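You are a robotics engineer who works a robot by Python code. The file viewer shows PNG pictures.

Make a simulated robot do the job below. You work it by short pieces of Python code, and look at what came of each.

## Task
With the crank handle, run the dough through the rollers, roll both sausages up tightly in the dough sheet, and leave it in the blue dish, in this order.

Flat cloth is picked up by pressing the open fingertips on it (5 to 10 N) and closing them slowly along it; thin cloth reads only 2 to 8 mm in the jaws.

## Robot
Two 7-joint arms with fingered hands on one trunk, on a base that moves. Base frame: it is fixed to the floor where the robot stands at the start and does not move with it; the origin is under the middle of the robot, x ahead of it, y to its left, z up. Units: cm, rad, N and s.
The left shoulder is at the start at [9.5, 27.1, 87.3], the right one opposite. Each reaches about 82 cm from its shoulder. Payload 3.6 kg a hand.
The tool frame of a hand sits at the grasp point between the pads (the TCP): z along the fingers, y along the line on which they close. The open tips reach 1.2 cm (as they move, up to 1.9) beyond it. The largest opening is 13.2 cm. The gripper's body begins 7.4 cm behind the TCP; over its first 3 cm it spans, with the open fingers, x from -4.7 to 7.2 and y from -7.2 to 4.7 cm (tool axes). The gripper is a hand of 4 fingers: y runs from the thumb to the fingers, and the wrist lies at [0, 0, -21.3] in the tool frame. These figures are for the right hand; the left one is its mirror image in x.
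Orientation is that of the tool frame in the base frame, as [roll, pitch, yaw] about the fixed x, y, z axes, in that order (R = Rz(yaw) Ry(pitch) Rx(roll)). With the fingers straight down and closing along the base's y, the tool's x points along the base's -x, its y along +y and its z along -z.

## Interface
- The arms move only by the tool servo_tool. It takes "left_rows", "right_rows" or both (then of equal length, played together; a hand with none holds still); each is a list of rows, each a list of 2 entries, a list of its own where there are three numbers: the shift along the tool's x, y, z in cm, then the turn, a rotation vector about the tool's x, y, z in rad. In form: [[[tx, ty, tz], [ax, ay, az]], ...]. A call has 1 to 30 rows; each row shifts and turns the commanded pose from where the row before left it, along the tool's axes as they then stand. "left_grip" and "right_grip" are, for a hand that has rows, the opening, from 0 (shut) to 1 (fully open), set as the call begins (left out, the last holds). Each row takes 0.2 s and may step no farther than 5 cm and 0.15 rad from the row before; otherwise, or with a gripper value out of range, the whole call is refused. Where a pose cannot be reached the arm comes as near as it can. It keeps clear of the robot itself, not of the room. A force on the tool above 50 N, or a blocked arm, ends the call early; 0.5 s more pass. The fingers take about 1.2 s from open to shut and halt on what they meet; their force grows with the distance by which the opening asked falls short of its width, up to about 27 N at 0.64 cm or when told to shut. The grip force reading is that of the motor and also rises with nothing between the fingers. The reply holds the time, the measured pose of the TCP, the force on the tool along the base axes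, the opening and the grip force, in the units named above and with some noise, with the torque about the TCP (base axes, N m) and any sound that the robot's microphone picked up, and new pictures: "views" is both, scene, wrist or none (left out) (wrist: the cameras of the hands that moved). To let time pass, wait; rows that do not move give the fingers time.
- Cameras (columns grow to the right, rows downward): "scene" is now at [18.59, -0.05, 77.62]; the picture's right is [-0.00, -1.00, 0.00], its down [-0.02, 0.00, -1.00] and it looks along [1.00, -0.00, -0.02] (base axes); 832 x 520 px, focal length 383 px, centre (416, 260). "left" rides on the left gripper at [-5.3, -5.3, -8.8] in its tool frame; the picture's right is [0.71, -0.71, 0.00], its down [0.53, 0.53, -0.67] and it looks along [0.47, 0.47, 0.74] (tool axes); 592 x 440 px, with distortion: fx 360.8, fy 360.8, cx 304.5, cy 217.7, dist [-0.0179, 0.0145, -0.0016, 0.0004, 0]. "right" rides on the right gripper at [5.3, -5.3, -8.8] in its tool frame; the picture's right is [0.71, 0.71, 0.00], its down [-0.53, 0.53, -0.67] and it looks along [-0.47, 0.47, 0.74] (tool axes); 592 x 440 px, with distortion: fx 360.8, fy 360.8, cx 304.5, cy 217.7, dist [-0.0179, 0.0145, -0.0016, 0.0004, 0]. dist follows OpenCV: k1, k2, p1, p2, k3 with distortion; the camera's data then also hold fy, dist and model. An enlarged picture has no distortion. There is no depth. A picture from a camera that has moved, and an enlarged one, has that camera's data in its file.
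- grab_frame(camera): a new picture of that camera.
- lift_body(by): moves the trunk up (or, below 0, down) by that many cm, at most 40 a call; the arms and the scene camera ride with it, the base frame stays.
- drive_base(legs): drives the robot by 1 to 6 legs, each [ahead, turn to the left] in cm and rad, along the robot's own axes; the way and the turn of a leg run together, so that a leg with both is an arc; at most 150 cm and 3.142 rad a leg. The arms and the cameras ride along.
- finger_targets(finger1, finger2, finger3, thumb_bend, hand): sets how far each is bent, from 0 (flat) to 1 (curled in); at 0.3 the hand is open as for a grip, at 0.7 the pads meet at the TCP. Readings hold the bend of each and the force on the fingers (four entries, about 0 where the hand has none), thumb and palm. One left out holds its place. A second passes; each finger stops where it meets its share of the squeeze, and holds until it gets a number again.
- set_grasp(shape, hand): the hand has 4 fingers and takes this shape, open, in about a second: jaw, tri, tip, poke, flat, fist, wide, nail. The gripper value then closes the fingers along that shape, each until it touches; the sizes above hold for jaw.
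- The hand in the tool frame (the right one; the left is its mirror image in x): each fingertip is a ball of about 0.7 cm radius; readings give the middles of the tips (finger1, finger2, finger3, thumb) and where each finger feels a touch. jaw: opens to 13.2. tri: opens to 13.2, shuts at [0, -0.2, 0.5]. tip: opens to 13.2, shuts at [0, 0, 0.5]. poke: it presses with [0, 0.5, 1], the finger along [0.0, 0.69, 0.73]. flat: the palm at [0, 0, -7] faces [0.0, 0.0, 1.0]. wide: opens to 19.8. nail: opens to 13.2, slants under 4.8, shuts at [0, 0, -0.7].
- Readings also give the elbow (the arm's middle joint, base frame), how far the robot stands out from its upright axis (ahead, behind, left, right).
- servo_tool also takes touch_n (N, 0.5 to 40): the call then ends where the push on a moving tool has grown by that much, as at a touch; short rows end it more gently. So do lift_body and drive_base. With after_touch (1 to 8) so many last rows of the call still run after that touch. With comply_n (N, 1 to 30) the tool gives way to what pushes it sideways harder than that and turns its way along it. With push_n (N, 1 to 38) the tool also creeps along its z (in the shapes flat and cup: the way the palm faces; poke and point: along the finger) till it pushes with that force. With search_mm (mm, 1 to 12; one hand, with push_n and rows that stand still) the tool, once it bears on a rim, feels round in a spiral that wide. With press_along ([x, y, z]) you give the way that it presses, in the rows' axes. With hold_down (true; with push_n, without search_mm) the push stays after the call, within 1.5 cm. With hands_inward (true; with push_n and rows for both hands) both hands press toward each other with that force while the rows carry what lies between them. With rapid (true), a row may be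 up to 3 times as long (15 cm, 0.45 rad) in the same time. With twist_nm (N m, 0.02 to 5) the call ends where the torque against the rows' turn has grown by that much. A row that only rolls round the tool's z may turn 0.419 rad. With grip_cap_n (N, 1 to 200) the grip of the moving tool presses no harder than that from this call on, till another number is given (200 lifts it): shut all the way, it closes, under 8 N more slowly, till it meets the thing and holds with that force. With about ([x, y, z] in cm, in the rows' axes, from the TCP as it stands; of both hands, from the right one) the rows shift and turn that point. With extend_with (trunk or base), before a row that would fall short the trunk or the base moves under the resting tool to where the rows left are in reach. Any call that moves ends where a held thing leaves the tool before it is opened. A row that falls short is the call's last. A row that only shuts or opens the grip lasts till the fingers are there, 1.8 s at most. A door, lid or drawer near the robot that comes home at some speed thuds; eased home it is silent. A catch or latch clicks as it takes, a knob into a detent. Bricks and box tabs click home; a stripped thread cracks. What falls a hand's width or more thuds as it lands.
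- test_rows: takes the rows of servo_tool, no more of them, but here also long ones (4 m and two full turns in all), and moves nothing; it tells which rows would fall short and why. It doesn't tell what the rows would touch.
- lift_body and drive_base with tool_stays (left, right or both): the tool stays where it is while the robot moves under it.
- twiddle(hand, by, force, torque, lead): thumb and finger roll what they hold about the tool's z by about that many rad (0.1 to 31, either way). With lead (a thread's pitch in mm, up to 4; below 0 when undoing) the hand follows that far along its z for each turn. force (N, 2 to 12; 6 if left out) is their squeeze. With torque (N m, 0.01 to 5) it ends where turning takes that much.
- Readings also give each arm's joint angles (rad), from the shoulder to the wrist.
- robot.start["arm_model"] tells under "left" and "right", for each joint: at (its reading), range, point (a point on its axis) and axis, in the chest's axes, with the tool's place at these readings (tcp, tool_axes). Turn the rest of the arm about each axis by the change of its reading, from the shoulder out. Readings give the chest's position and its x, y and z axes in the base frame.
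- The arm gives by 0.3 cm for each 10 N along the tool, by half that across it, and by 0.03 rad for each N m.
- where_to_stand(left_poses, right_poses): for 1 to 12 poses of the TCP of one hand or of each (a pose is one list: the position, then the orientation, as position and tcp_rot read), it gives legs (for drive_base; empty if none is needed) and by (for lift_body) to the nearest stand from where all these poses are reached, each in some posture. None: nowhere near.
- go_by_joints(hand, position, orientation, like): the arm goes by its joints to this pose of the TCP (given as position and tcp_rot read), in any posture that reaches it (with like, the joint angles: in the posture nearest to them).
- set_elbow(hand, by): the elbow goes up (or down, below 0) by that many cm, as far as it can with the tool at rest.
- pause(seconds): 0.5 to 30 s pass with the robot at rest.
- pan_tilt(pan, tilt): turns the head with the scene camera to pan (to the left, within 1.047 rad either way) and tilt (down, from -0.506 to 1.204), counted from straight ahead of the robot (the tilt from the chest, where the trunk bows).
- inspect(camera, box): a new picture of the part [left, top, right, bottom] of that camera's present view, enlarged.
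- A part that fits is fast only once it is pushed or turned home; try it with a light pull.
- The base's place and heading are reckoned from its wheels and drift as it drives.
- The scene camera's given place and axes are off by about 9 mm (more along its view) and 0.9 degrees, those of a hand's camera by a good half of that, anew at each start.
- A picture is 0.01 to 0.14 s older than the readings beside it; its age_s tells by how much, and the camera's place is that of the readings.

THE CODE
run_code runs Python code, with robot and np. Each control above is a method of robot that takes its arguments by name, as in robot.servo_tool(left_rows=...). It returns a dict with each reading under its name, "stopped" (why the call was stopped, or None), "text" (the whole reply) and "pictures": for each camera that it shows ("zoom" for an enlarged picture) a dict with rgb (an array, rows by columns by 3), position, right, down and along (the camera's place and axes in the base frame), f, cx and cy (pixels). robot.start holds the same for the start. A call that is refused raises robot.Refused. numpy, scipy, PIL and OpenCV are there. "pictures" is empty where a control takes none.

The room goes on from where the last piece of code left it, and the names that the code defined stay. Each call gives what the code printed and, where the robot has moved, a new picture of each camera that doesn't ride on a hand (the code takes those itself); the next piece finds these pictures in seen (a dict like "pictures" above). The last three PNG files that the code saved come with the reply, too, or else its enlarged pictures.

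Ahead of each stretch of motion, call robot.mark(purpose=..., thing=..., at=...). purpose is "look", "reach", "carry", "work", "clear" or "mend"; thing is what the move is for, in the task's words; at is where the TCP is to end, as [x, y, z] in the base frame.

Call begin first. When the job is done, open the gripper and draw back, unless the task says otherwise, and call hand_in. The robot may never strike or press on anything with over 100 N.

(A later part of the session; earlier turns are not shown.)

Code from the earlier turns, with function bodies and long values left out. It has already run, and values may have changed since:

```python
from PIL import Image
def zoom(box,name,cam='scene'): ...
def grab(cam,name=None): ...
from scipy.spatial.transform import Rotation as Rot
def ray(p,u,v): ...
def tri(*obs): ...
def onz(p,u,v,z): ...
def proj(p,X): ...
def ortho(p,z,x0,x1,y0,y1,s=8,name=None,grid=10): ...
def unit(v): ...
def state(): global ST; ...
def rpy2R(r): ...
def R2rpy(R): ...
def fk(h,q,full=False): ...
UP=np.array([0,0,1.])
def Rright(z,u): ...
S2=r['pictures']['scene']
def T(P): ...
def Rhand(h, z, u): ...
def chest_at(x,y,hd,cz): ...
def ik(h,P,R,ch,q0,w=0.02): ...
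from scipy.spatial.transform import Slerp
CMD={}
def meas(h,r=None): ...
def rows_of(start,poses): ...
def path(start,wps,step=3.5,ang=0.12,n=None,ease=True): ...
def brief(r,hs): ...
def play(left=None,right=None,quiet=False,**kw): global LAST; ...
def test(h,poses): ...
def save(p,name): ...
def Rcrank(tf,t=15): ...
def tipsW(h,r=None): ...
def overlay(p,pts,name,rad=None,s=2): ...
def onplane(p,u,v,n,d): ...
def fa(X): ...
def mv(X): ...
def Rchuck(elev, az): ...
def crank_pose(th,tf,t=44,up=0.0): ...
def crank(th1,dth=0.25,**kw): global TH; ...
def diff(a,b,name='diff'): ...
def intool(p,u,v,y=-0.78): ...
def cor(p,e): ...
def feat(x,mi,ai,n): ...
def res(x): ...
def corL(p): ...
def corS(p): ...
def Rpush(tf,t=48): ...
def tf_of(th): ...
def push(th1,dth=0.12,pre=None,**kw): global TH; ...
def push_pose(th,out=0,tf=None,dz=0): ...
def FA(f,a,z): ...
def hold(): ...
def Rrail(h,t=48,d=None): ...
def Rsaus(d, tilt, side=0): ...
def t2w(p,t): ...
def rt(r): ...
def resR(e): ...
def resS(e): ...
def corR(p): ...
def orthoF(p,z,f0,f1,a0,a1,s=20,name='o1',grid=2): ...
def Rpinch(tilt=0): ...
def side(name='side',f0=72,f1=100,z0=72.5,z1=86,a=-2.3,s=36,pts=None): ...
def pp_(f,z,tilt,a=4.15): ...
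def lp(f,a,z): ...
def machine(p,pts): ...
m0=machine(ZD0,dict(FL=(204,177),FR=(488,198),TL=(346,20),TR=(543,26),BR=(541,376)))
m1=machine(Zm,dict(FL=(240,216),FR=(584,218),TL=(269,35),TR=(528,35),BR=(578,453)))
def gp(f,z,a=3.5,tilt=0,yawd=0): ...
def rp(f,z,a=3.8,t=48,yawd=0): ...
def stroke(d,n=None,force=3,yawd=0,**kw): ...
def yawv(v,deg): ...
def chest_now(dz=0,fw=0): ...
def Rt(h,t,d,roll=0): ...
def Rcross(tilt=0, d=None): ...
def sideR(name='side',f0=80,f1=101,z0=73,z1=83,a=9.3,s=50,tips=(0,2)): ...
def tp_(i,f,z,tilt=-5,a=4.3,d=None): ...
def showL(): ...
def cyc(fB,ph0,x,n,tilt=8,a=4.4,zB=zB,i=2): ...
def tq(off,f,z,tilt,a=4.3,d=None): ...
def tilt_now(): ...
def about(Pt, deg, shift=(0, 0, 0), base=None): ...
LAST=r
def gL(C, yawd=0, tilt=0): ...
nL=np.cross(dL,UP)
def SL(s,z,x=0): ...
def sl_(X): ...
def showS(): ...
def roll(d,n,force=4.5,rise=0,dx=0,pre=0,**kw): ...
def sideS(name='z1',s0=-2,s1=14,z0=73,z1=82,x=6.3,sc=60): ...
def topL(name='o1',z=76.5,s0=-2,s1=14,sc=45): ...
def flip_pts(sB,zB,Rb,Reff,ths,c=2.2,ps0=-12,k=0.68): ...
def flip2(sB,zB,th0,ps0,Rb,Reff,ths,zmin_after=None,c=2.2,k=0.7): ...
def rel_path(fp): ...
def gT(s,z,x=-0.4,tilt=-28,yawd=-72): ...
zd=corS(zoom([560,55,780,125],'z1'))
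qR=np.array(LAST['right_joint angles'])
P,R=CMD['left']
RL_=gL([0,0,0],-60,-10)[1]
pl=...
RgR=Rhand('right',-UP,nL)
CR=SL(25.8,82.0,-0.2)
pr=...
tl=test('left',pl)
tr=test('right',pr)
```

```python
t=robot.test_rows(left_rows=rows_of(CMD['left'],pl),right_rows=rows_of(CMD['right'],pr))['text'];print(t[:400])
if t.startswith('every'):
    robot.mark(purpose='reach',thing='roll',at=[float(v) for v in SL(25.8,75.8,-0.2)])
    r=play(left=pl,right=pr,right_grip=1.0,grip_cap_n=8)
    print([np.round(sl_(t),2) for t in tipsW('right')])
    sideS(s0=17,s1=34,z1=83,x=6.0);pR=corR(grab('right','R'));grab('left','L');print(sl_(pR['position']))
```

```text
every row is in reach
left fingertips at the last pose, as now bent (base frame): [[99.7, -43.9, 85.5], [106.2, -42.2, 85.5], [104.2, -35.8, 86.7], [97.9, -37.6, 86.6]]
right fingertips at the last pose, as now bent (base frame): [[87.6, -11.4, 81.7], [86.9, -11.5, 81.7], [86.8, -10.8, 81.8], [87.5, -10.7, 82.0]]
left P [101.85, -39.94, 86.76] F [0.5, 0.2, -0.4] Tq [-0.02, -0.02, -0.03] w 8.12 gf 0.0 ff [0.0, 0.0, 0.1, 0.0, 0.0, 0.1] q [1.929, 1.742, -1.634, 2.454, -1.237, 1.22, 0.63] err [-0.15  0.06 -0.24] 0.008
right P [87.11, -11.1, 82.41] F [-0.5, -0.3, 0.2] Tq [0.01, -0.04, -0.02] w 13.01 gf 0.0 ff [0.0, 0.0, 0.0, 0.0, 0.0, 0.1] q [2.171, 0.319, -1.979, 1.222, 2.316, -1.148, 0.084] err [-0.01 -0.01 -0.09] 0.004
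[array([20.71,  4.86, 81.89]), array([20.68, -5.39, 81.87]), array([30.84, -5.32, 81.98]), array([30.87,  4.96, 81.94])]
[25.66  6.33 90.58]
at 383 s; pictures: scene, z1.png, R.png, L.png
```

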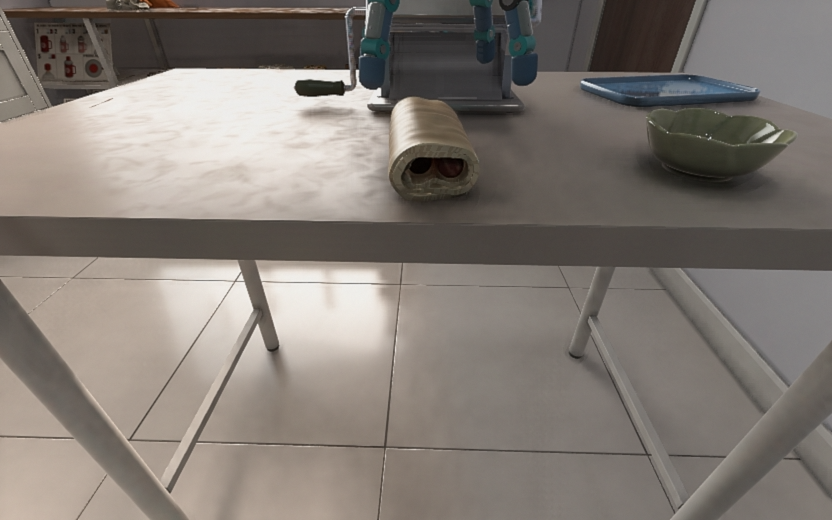

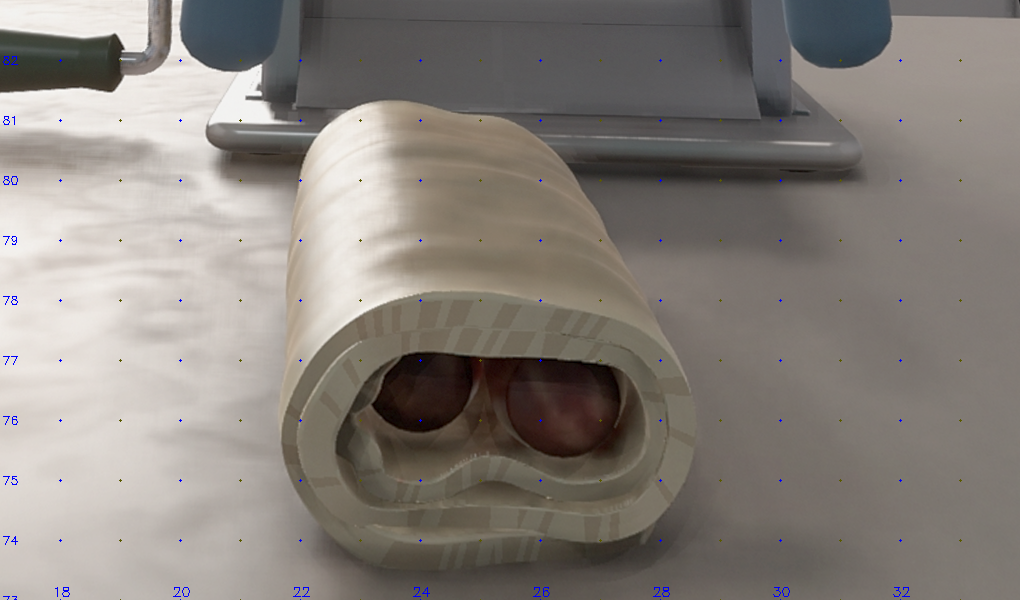

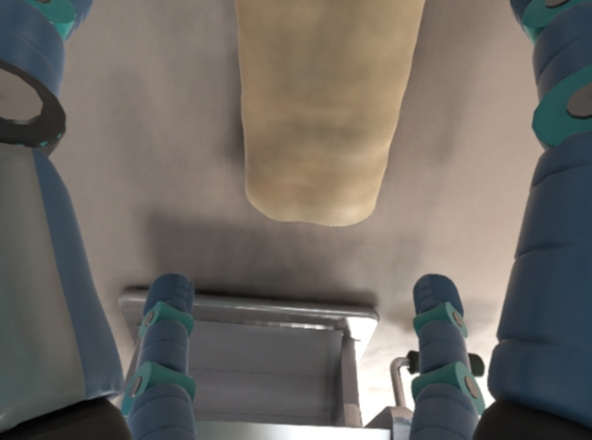

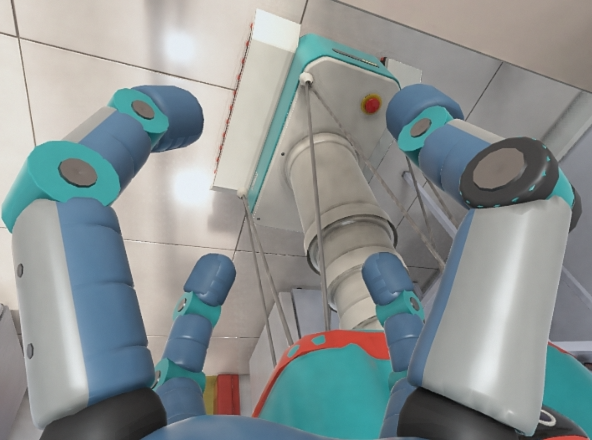

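```python
fe=sl_(onz(pR,310,224,76.5));l_=sl_(onz(pR,241,90,76));r_=sl_(onz(pR,403,90,76));l2=sl_(onz(pR,245,180,76));r2=sl_(onz(pR,384,180,76));print(fe,l_,r_,l2,r2)
xc=(fe[1]+6.3)/2;sc_=25.15;print(xc)
G=SL(sc_,75.4,xc)
pr=path(CMD['right'],[(SL(sc_,79.5,xc)+0.5*UP,RgR),(G+0.5*UP,RgR)],n=6)
robot.mark(purpose='reach',thing='roll',at=[float(v) for v in G+0.5*UP])
r=play(right=pr)
r=play(right=[pr[-1]]*6,right_grip=0.3,grip_cap_n=9);print([np.round(sl_(t),2) for t in tipsW('right')])
sideS('z0',s0=17,s1=34,z1=83,x=6.0)
if 6.5<r['right_grip_width']<11:
    P,R=CMD['right']
    robot.mark(purpose='carry',thing='roll',at=[59.4,25.6,77.0])
    pr=path(CMD['right'],[(P+[0,0.3,2.0],R),(P+[0.3,1.5,6.0],R)],n=7)
    r=play(right=pr);print([np.round(sl_(t),2) for t in tipsW('right')])
    sideS(s0=18,s1=35,z0=74,z1=85,x=6.0)
```

```text
[25.36 -6.74 76.5 ] [28.3   0.32 76.  ] [21.62  0.35 76.  ] [28.62 -4.25 76.  ] [21.72 -4.21 76.  ]
-0.22109581697691905
right P [87.26, -11.65, 75.81] F [-0.2, 0.0, -0.5] Tq [0.01, -0.02, 0.01] w 13.01 gf 0.1 ff [0.0, 0.0, 0.1, 0.1, 0.0, 0.0] q [2.059, 0.251, -2.002, 1.203, 2.238, -1.058, 0.126] err [ 0.11  0.09 -0.09] 0.005
right P [87.29, -11.68, 75.82] F [-0.3, 0.3, -0.2] Tq [-0.03, 0.02, 0.03] w 7.85 gf 8.9 ff [0.0, 0.0, 0.0, 0.0, 0.0, 0.0] q [2.059, 0.251, -2.002, 1.203, 2.236, -1.056, 0.126] err [ 0.14  0.06 -0.08] 0.004
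[array([21.92,  3.22, 75.3 ]), array([22.3 , -2.92, 75.3 ]), array([28.63, -3.52, 75.26]), array([28.57,  3.26, 75.38])]
right P [87.6, -10.09, 81.93] F [-0.8, 0.7, -3.1] Tq [-0.03, 0.04, -0.01] w 7.85 gf 9.2 ff [0.0, 0.0, 0.1, 0.0, 0.0, 0.0] q [2.168, 0.349, -1.988, 1.278, 2.3, -1.119, 0.096] err [0.15 0.15 0.03] 0.004
[array([23.48,  3.65, 81.41]), array([23.86, -2.49, 81.41]), array([30.19, -3.09, 81.37]), array([30.13,  3.68, 81.49])]
at 389 s; pictures: scene, z0.png, z1.png
```

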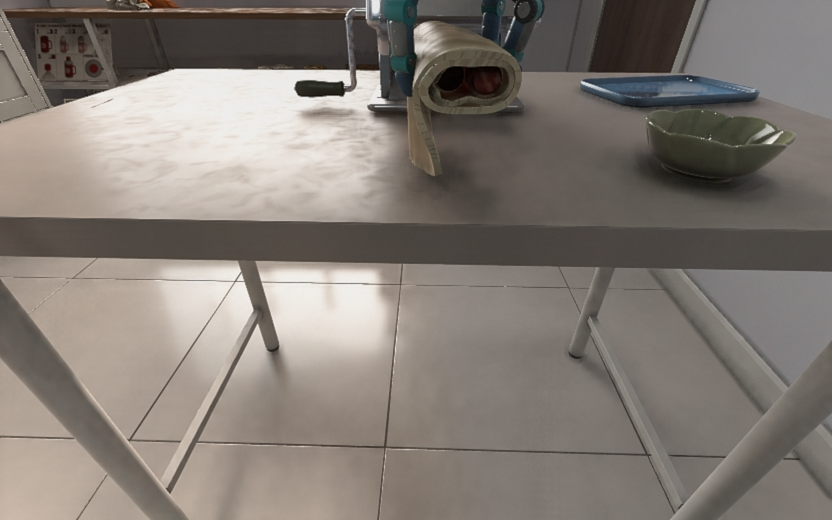

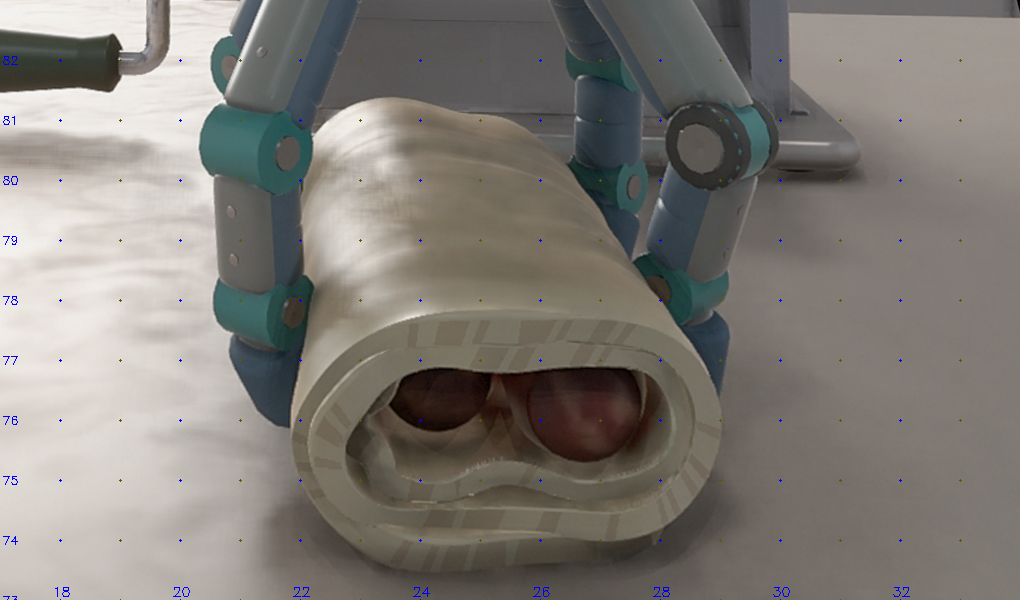

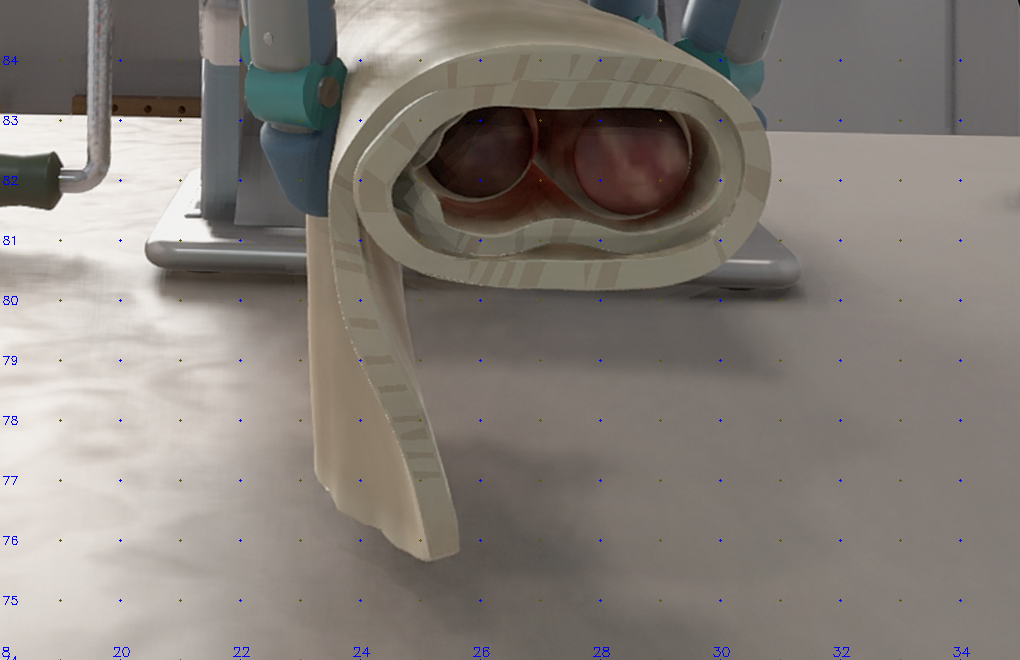

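```python
P,R=CMD['right']
Rz_=lambda d:Rot.from_euler('z',np.radians(d)).as_matrix()
RdR=Rz_(-85)@RgR
pr=path(CMD['right'],[(np.array([88,-5,86.3]),Rz_(-15)@RgR),(np.array([87.5,8,88.]),Rz_(-52)@RgR),(np.array([85,22,87.5]),RdR)],step=2.6,ang=0.1)
t=test('right',pr);print(len(pr),t[:200])
if t.startswith('every'):
    robot.mark(purpose='carry',thing='roll',at=[59.4,25.6,76.6])
    r=play(right=pr)
    if not r['stopped']:
        r=robot.drive_base(legs=[[15.5,0]]);LAST=r;print(r['stopped'],r['robot x, y, heading']);brief(r,['left','right'])
        CMD['left']=meas('left');CMD['right']=meas('right')
        r=robot.pan_tilt(pan=-0.55,tilt=0.25);LAST=r
        ps=corS(grab('scene'));print(ps['position']);pR=corR(grab('right','R'))
```

```text
18 every row is in reach
right fingertips at the last pose, as now bent (base frame): [[82.3, 18.2, 87.0], [81.7, 24.3, 87.0], [87.8, 25.9, 87.0], [88.8, 19.2, 87.0]]
right P [84.98, 21.91, 87.38] F [0.3, 0.0, -3.5] Tq [0.04, 0.0, 0.04] w 7.32 gf 8.9 ff [0.0, 0.1, 0.0, 0.0, 0.1, 0.1] q [2.145, 1.04, -2.147, 1.401, 2.217, -1.244, 1.026] err [-0.02 -0.09 -0.12] 0.006
None [122.63, -12.62, 3.053]
left P [87.01, -38.49, 86.76] F [0.0, -0.2, 0.0] Tq [-0.01, 0.0, 0.01] w 8.12 gf 0.2 ff [0.0, 0.0, 0.0, 0.1, 0.0, 0.0] q [1.957, 1.738, -1.672, 2.452, -1.243, 1.211, 0.63] err [-14.99   1.51  -0.24] 0.007
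right P [69.97, 23.53, 87.51] F [0.3, 0.4, -3.3] Tq [0.06, 0.01, 0.01] w 7.32 gf 9.3 ff [0.1, 0.0, 0.1, 0.0, 0.0, 0.0] q [2.147, 1.04, -2.147, 1.403, 2.215, -1.246, 1.028] err [-15.03   1.53   0.01] 0.006
[106.97  -6.34  90.99]
at 400 s; pictures: scene, R.png
```

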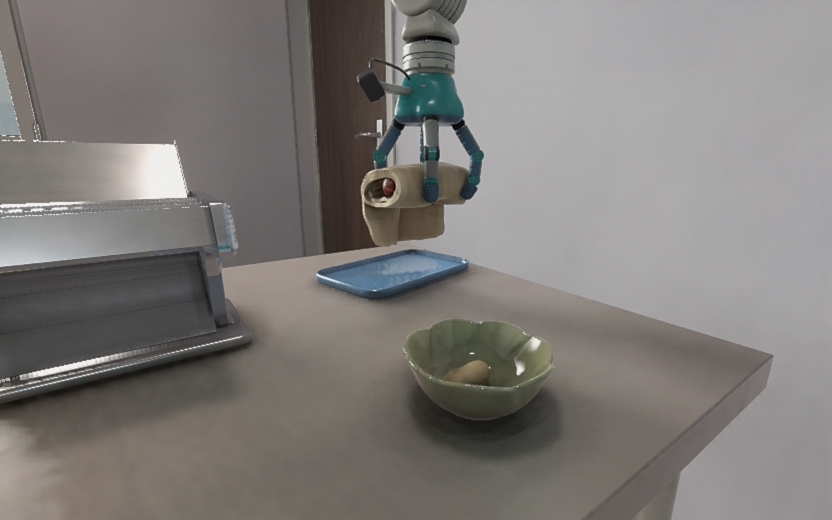

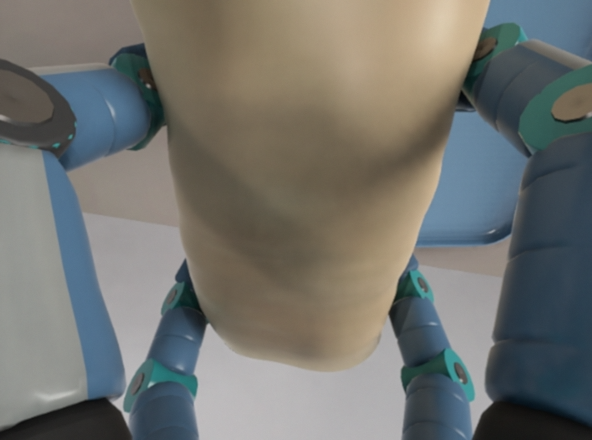

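```python
zd=corS(zoom([300,150,500,310],'z1'))
T_=tipsW('right');print(np.round(T_,2))
overlay(zd,T_,'z2',rad=0.7,s=1)
im=ortho(zd,75.3,46,72,8,42,s=25,name='o1',grid=2)
print(sl_(onz(pR,470,243,75.3)),onz(pR,470,243,75.3),onz(pR,505,230,75.3))
```

```text
[[67.26 19.89 86.9 ]
 [66.97 25.69 86.94]
 [72.59 27.16 86.95]
 [73.64 20.97 86.98]]
[ 74.69 -29.22  75.3 ] [54.52 35.49 75.3 ] [52.5  33.68 75.3 ]
at 400 s; pictures: z1.png, z2.png, o1.png
```

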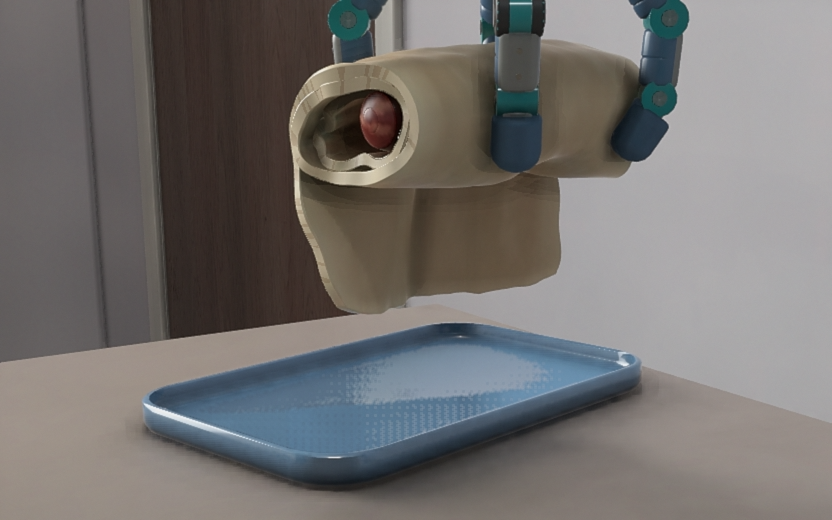

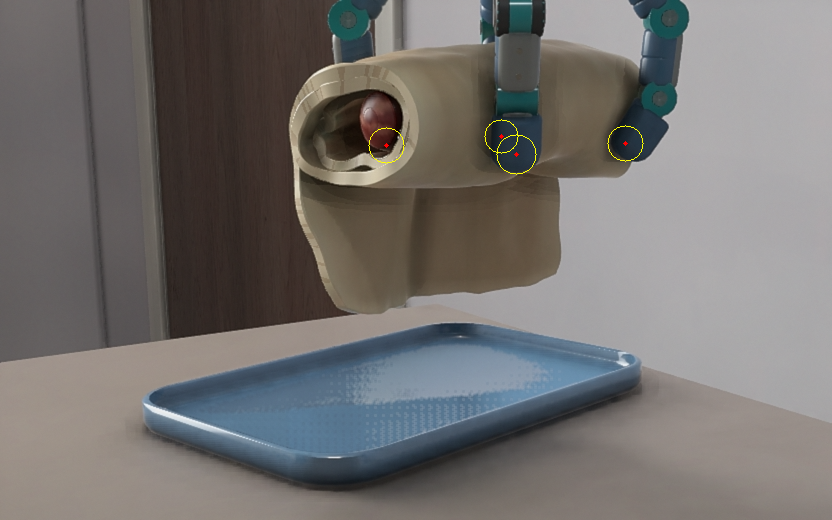

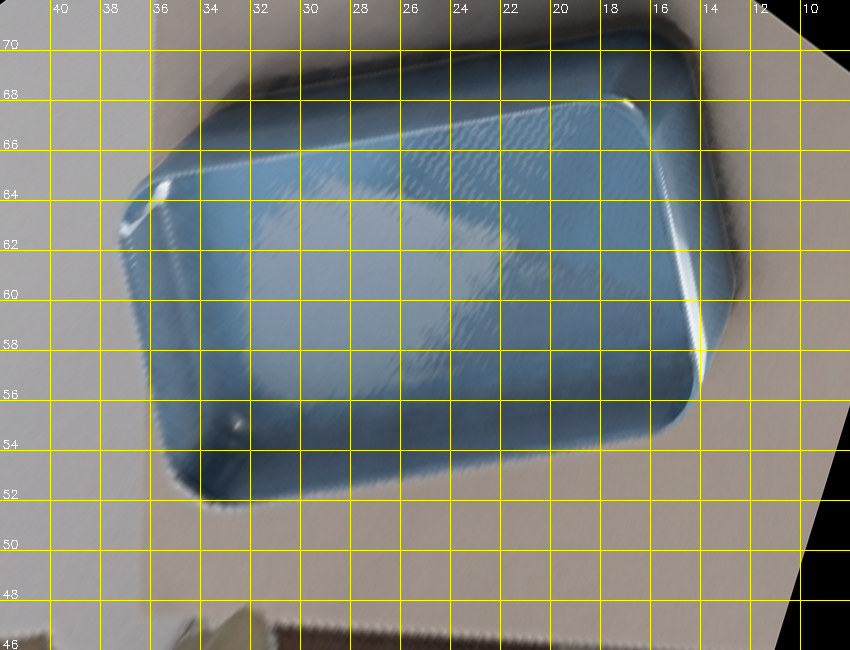

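```python
D=np.array([60.0,25.4,0]);uD=np.array([0.986,0.165,0])
wp=[(D+7.2*uD+84.5*UP,RdR),(D+6.0*uD+81.9*UP,RdR),(D+5.1*uD+81.0*UP,RdR),(D+3.2*uD+79.9*UP,RdR),(D+1.2*uD+78.4*UP,RdR),(D+0.1*uD+77.3*UP,RdR)]
pr=path(CMD['right'],wp[:2],n=6,ease=False)+path(wp[1],wp[2:],n=12,ease=False)
t=test('right',pr+[(D+76.0*UP,RdR)]);print(t[:300])
if t.startswith('every'):
    r=play(right=pr);print(np.round(tipsW('right'),2))
    zd=corS(zoom([300,170,500,310],'z1'))
```

```text
every row is in reach
right fingertips at the last pose, as now bent (base frame): [[57.4, 21.6, 75.5], [57.0, 27.4, 75.5], [62.7, 28.9, 75.5], [63.6, 22.6, 75.5]]
right P [60.24, 25.22, 77.41] F [0.2, 0.1, -2.6] Tq [0.08, 0.03, 0.02] w 7.34 gf 9.0 ff [0.0, 0.0, 0.0, 0.1, 0.1, 0.0] q [1.77, 0.674, -2.049, 0.654, 2.278, -1.299, 0.712] err [ 0.14 -0.2   0.11] 0.005
[[57.51 21.58 76.88]
 [57.21 27.39 76.92]
 [62.84 28.84 76.87]
 [63.89 22.65 76.89]]
at 404 s; pictures: scene, z1.png
```

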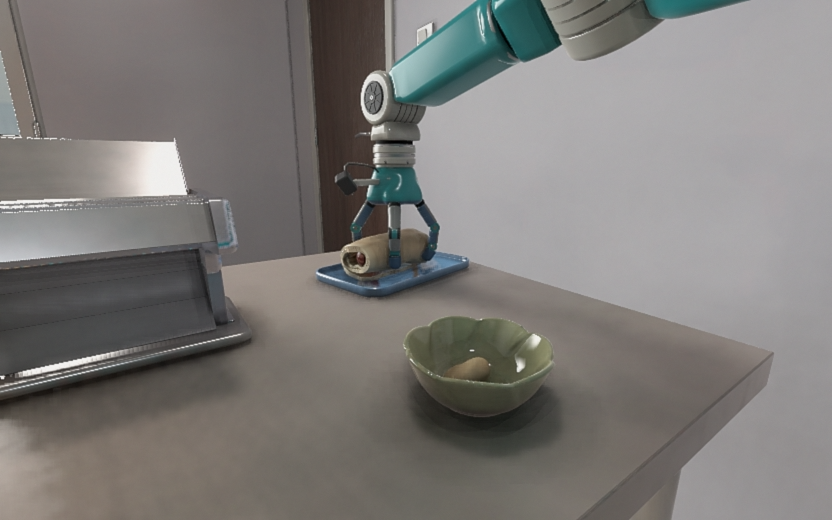

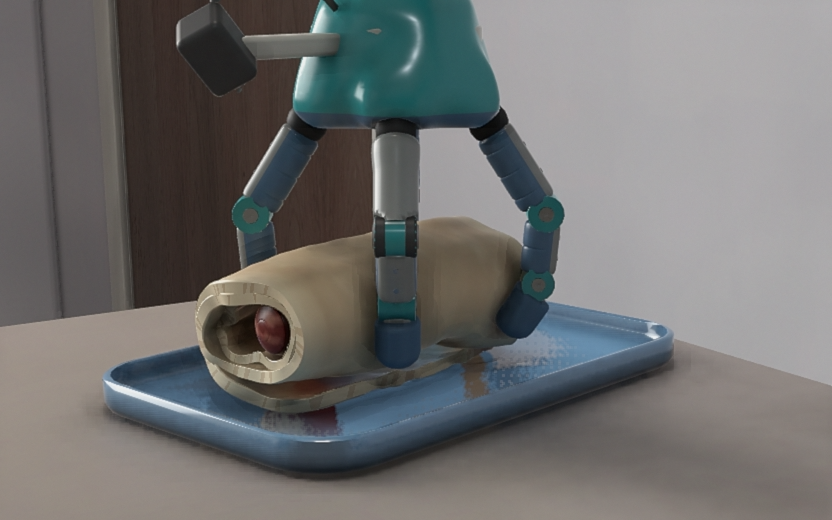

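```python
P,R=CMD['right']
pr=[(P-0.04*k*uD-0.22*k*UP,R) for k in range(1,7)]
r=play(right=pr,touch_n=2.5);print(np.round(tipsW('right'),2))
zd=corS(zoom([300,170,500,310],'z1'))
```

```text
right P [60.01, 25.16, 76.52] F [0.2, 0.0, -2.3] Tq [0.09, 0.04, 0.02] w 7.35 gf 8.8 ff [0.1, 0.1, 0.1, 0.0, 0.0, 0.1] q [1.747, 0.654, -2.039, 0.618, 2.272, -1.3, 0.702] err [0. 0. 0.] 0.0
STOPPED stopped in row 6 (right hand): the force on the tool changed by as much as was asked; the commanded pose now lies on the row's line, as far along as the tool got
[[57.28 21.52 75.99]
 [56.98 27.33 76.03]
 [62.61 28.78 75.98]
 [63.66 22.59 76.  ]]
at 406 s; pictures: scene, z1.png
```

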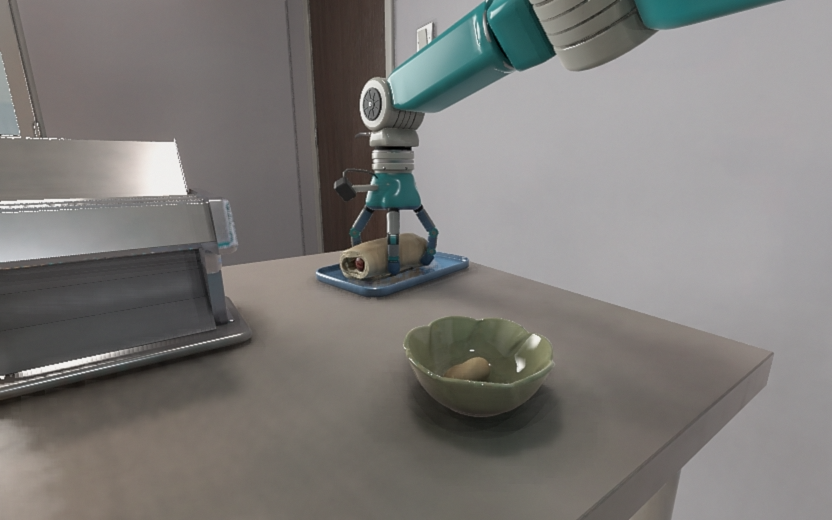

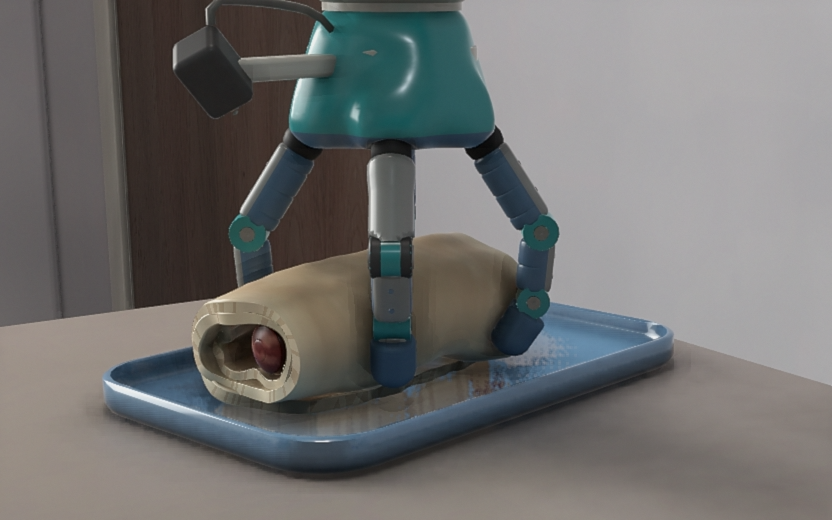

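```python
P,R=CMD['right']
r=play(right=[(P-0.17*UP,R),(P-0.34*UP,R)]+[(P-0.34*UP,R)]*2);print(np.round(tipsW('right'),2))
P,R=CMD['right']
robot.mark(purpose='clear',thing='roll',at=[72.0,24.0,90.0])
r=play(right=[(P,R)]*4,right_grip=0.9);print(np.round(tipsW('right'),2))
zoom([300,170,500,310],'z0')
if r['right_grip_width']>11:
    pr=path(CMD['right'],[(P+[0.1,0,3],R),(P+[1.5,0,7.5],R),(np.array([72,24,89.]),R)],n=9)
    r=play(right=pr)
zd=corS(zoom([310,210,480,310],'z1'));grab('right','R')
```

```text
right P [60.0, 25.22, 76.37] F [-0.6, 0.9, 2.2] Tq [0.04, 0.09, 0.04] w 7.35 gf 8.9 ff [0.0, 0.0, 0.1, 0.0, 0.0, 0.0] q [1.744, 0.654, -2.035, 0.618, 2.271, -1.295, 0.7] err [-0.01  0.06  0.19] 0.003
[[57.26 21.58 75.85]
 [57.04 27.31 75.92]
 [62.59 28.84 75.82]
 [63.64 22.65 75.84]]
right P [59.99, 25.24, 76.36] F [0.6, 0.3, 0.1] Tq [0.01, 0.01, 0.0] w 11.89 gf 0.0 ff [0.0, 0.0, 0.1, 0.0, 0.0, 0.0] q [1.742, 0.651, -2.033, 0.609, 2.272, -1.3, 0.698] err [-0.02  0.08  0.18] 0.003
[[56.09 19.87 75.91]
 [54.65 29.06 75.9 ]
 [63.89 30.58 75.88]
 [65.38 21.35 75.82]]
right P [72.06, 23.94, 89.03] F [0.0, -0.7, -0.6] Tq [0.01, 0.0, 0.01] w 11.89 gf 0.0 ff [0.1, 0.0, 0.1, 0.0, 0.0, 0.0] q [2.182, 1.134, -2.108, 1.508, 2.161, -1.272, 1.075] err [ 0.06 -0.06  0.03] 0.003
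at 411 s; pictures: scene, z0.png, z1.png, R.png
```

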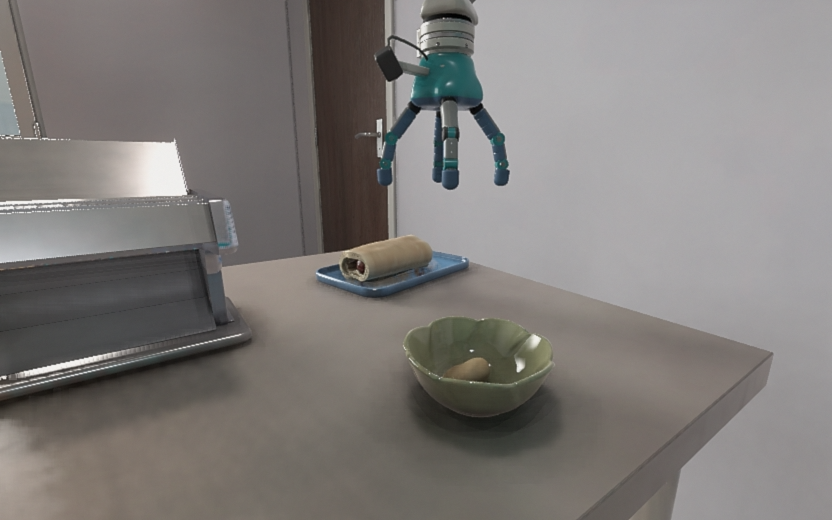

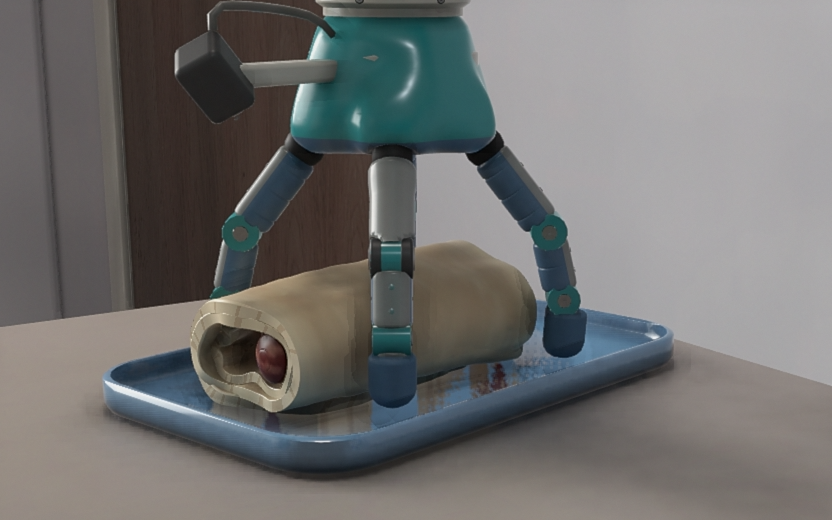

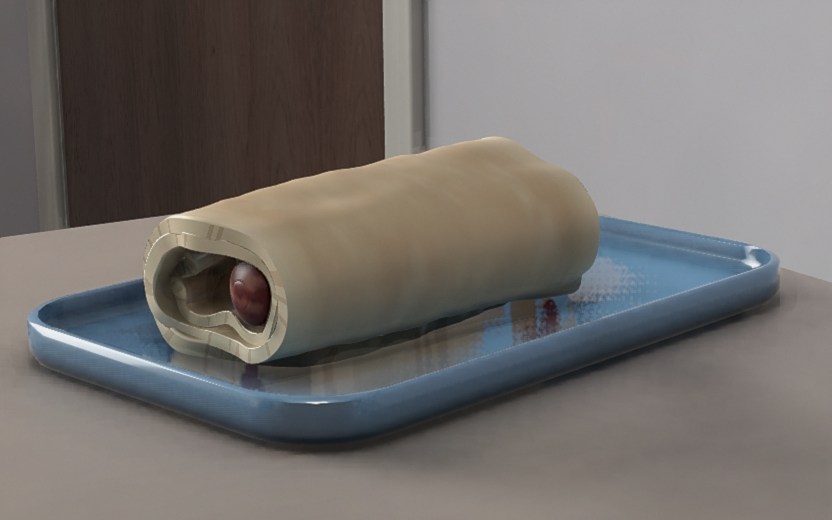

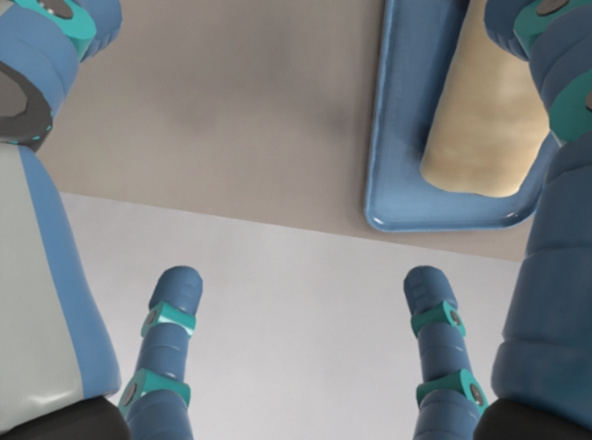

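```python
ps=corS(grab('scene'))
a=robot.inspect(camera='scene',box=[325,230,405,290])['pictures']['zoom']['rgb']
b=robot.inspect(camera='scene',box=[400,310,560,420])['pictures']['zoom']['rgb']
Image.fromarray((255*(a/255.)**0.7).astype('u1')).save('z1.png');Image.fromarray(b).save('z2.png')
Image.fromarray(S2['rgb'] if 'rgb' in S2 else robot.start['pictures']['scene']['rgb']).save('z3.png')
print(m0,m1);print('base corner now',onz(ps,250,337,74.8))
```

```text
{'FL': array([ 71.22, -20.95,  87.65]), 'FR': array([75.52, -6.85, 87.65]), 'TL': array([ 50.65, -14.28,  92.3 ]), 'TR': array([54.96, -0.24, 92.3 ]), 'BR': array([72.74, -2.87, 74.8 ])} {'FL': array([ 74.28, -15.85,  87.65]), 'FR': array([74.83, -1.33, 87.65]), 'TL': array([ 53.74, -14.94,  92.3 ]), 'TR': array([53.86, -0.49, 92.3 ]), 'BR': array([70.55,  1.19, 74.8 ])}
base corner now [71.47  1.12 74.8 ]
at 411 s; pictures: z1.png, z2.png, z3.png
```

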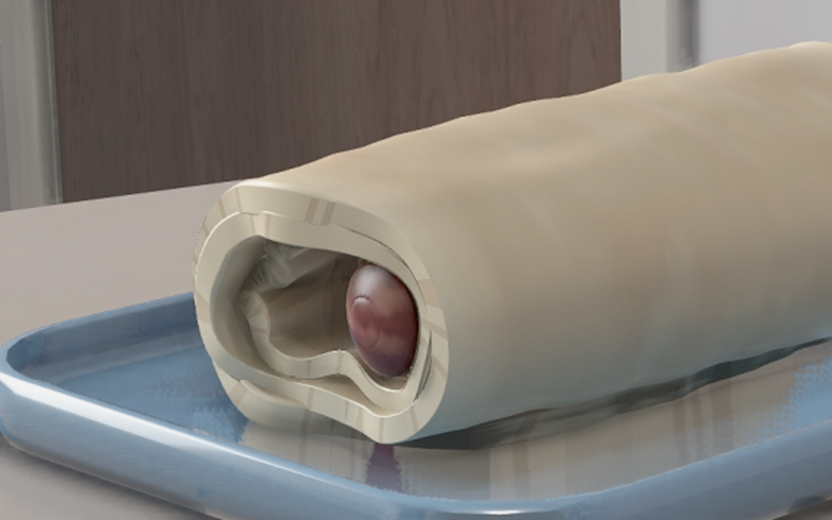

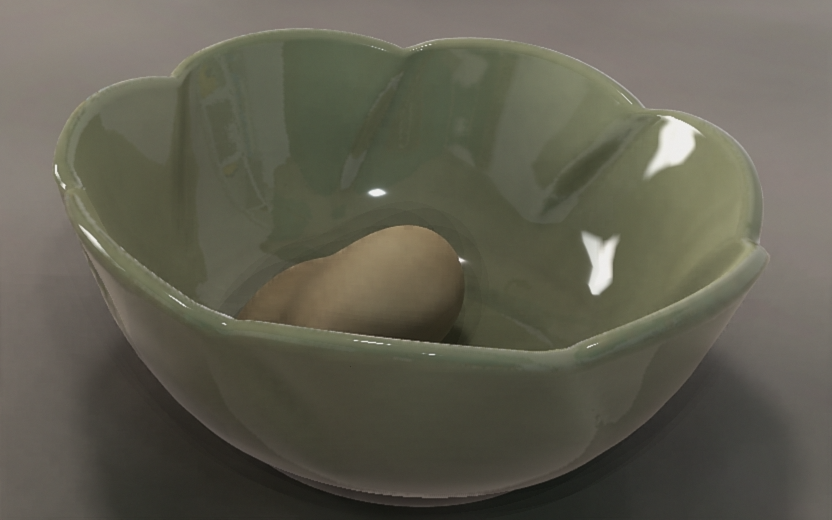

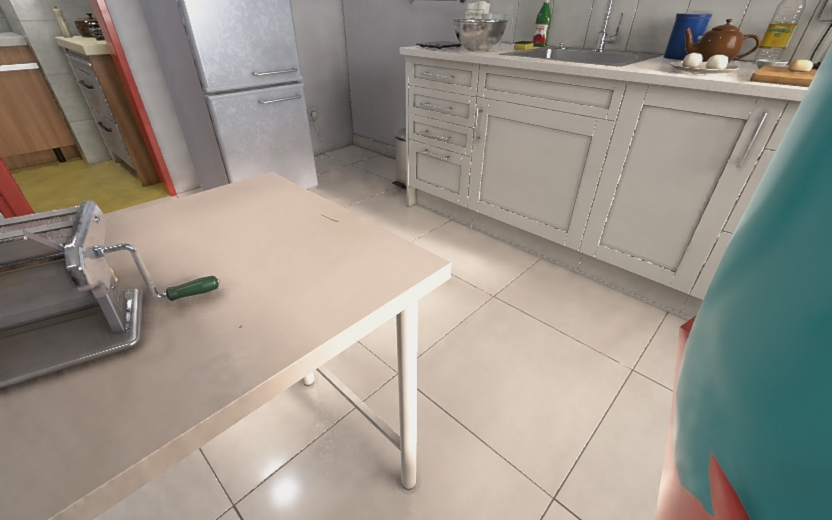

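Request:
hand_in()

```text
Handed in.
```

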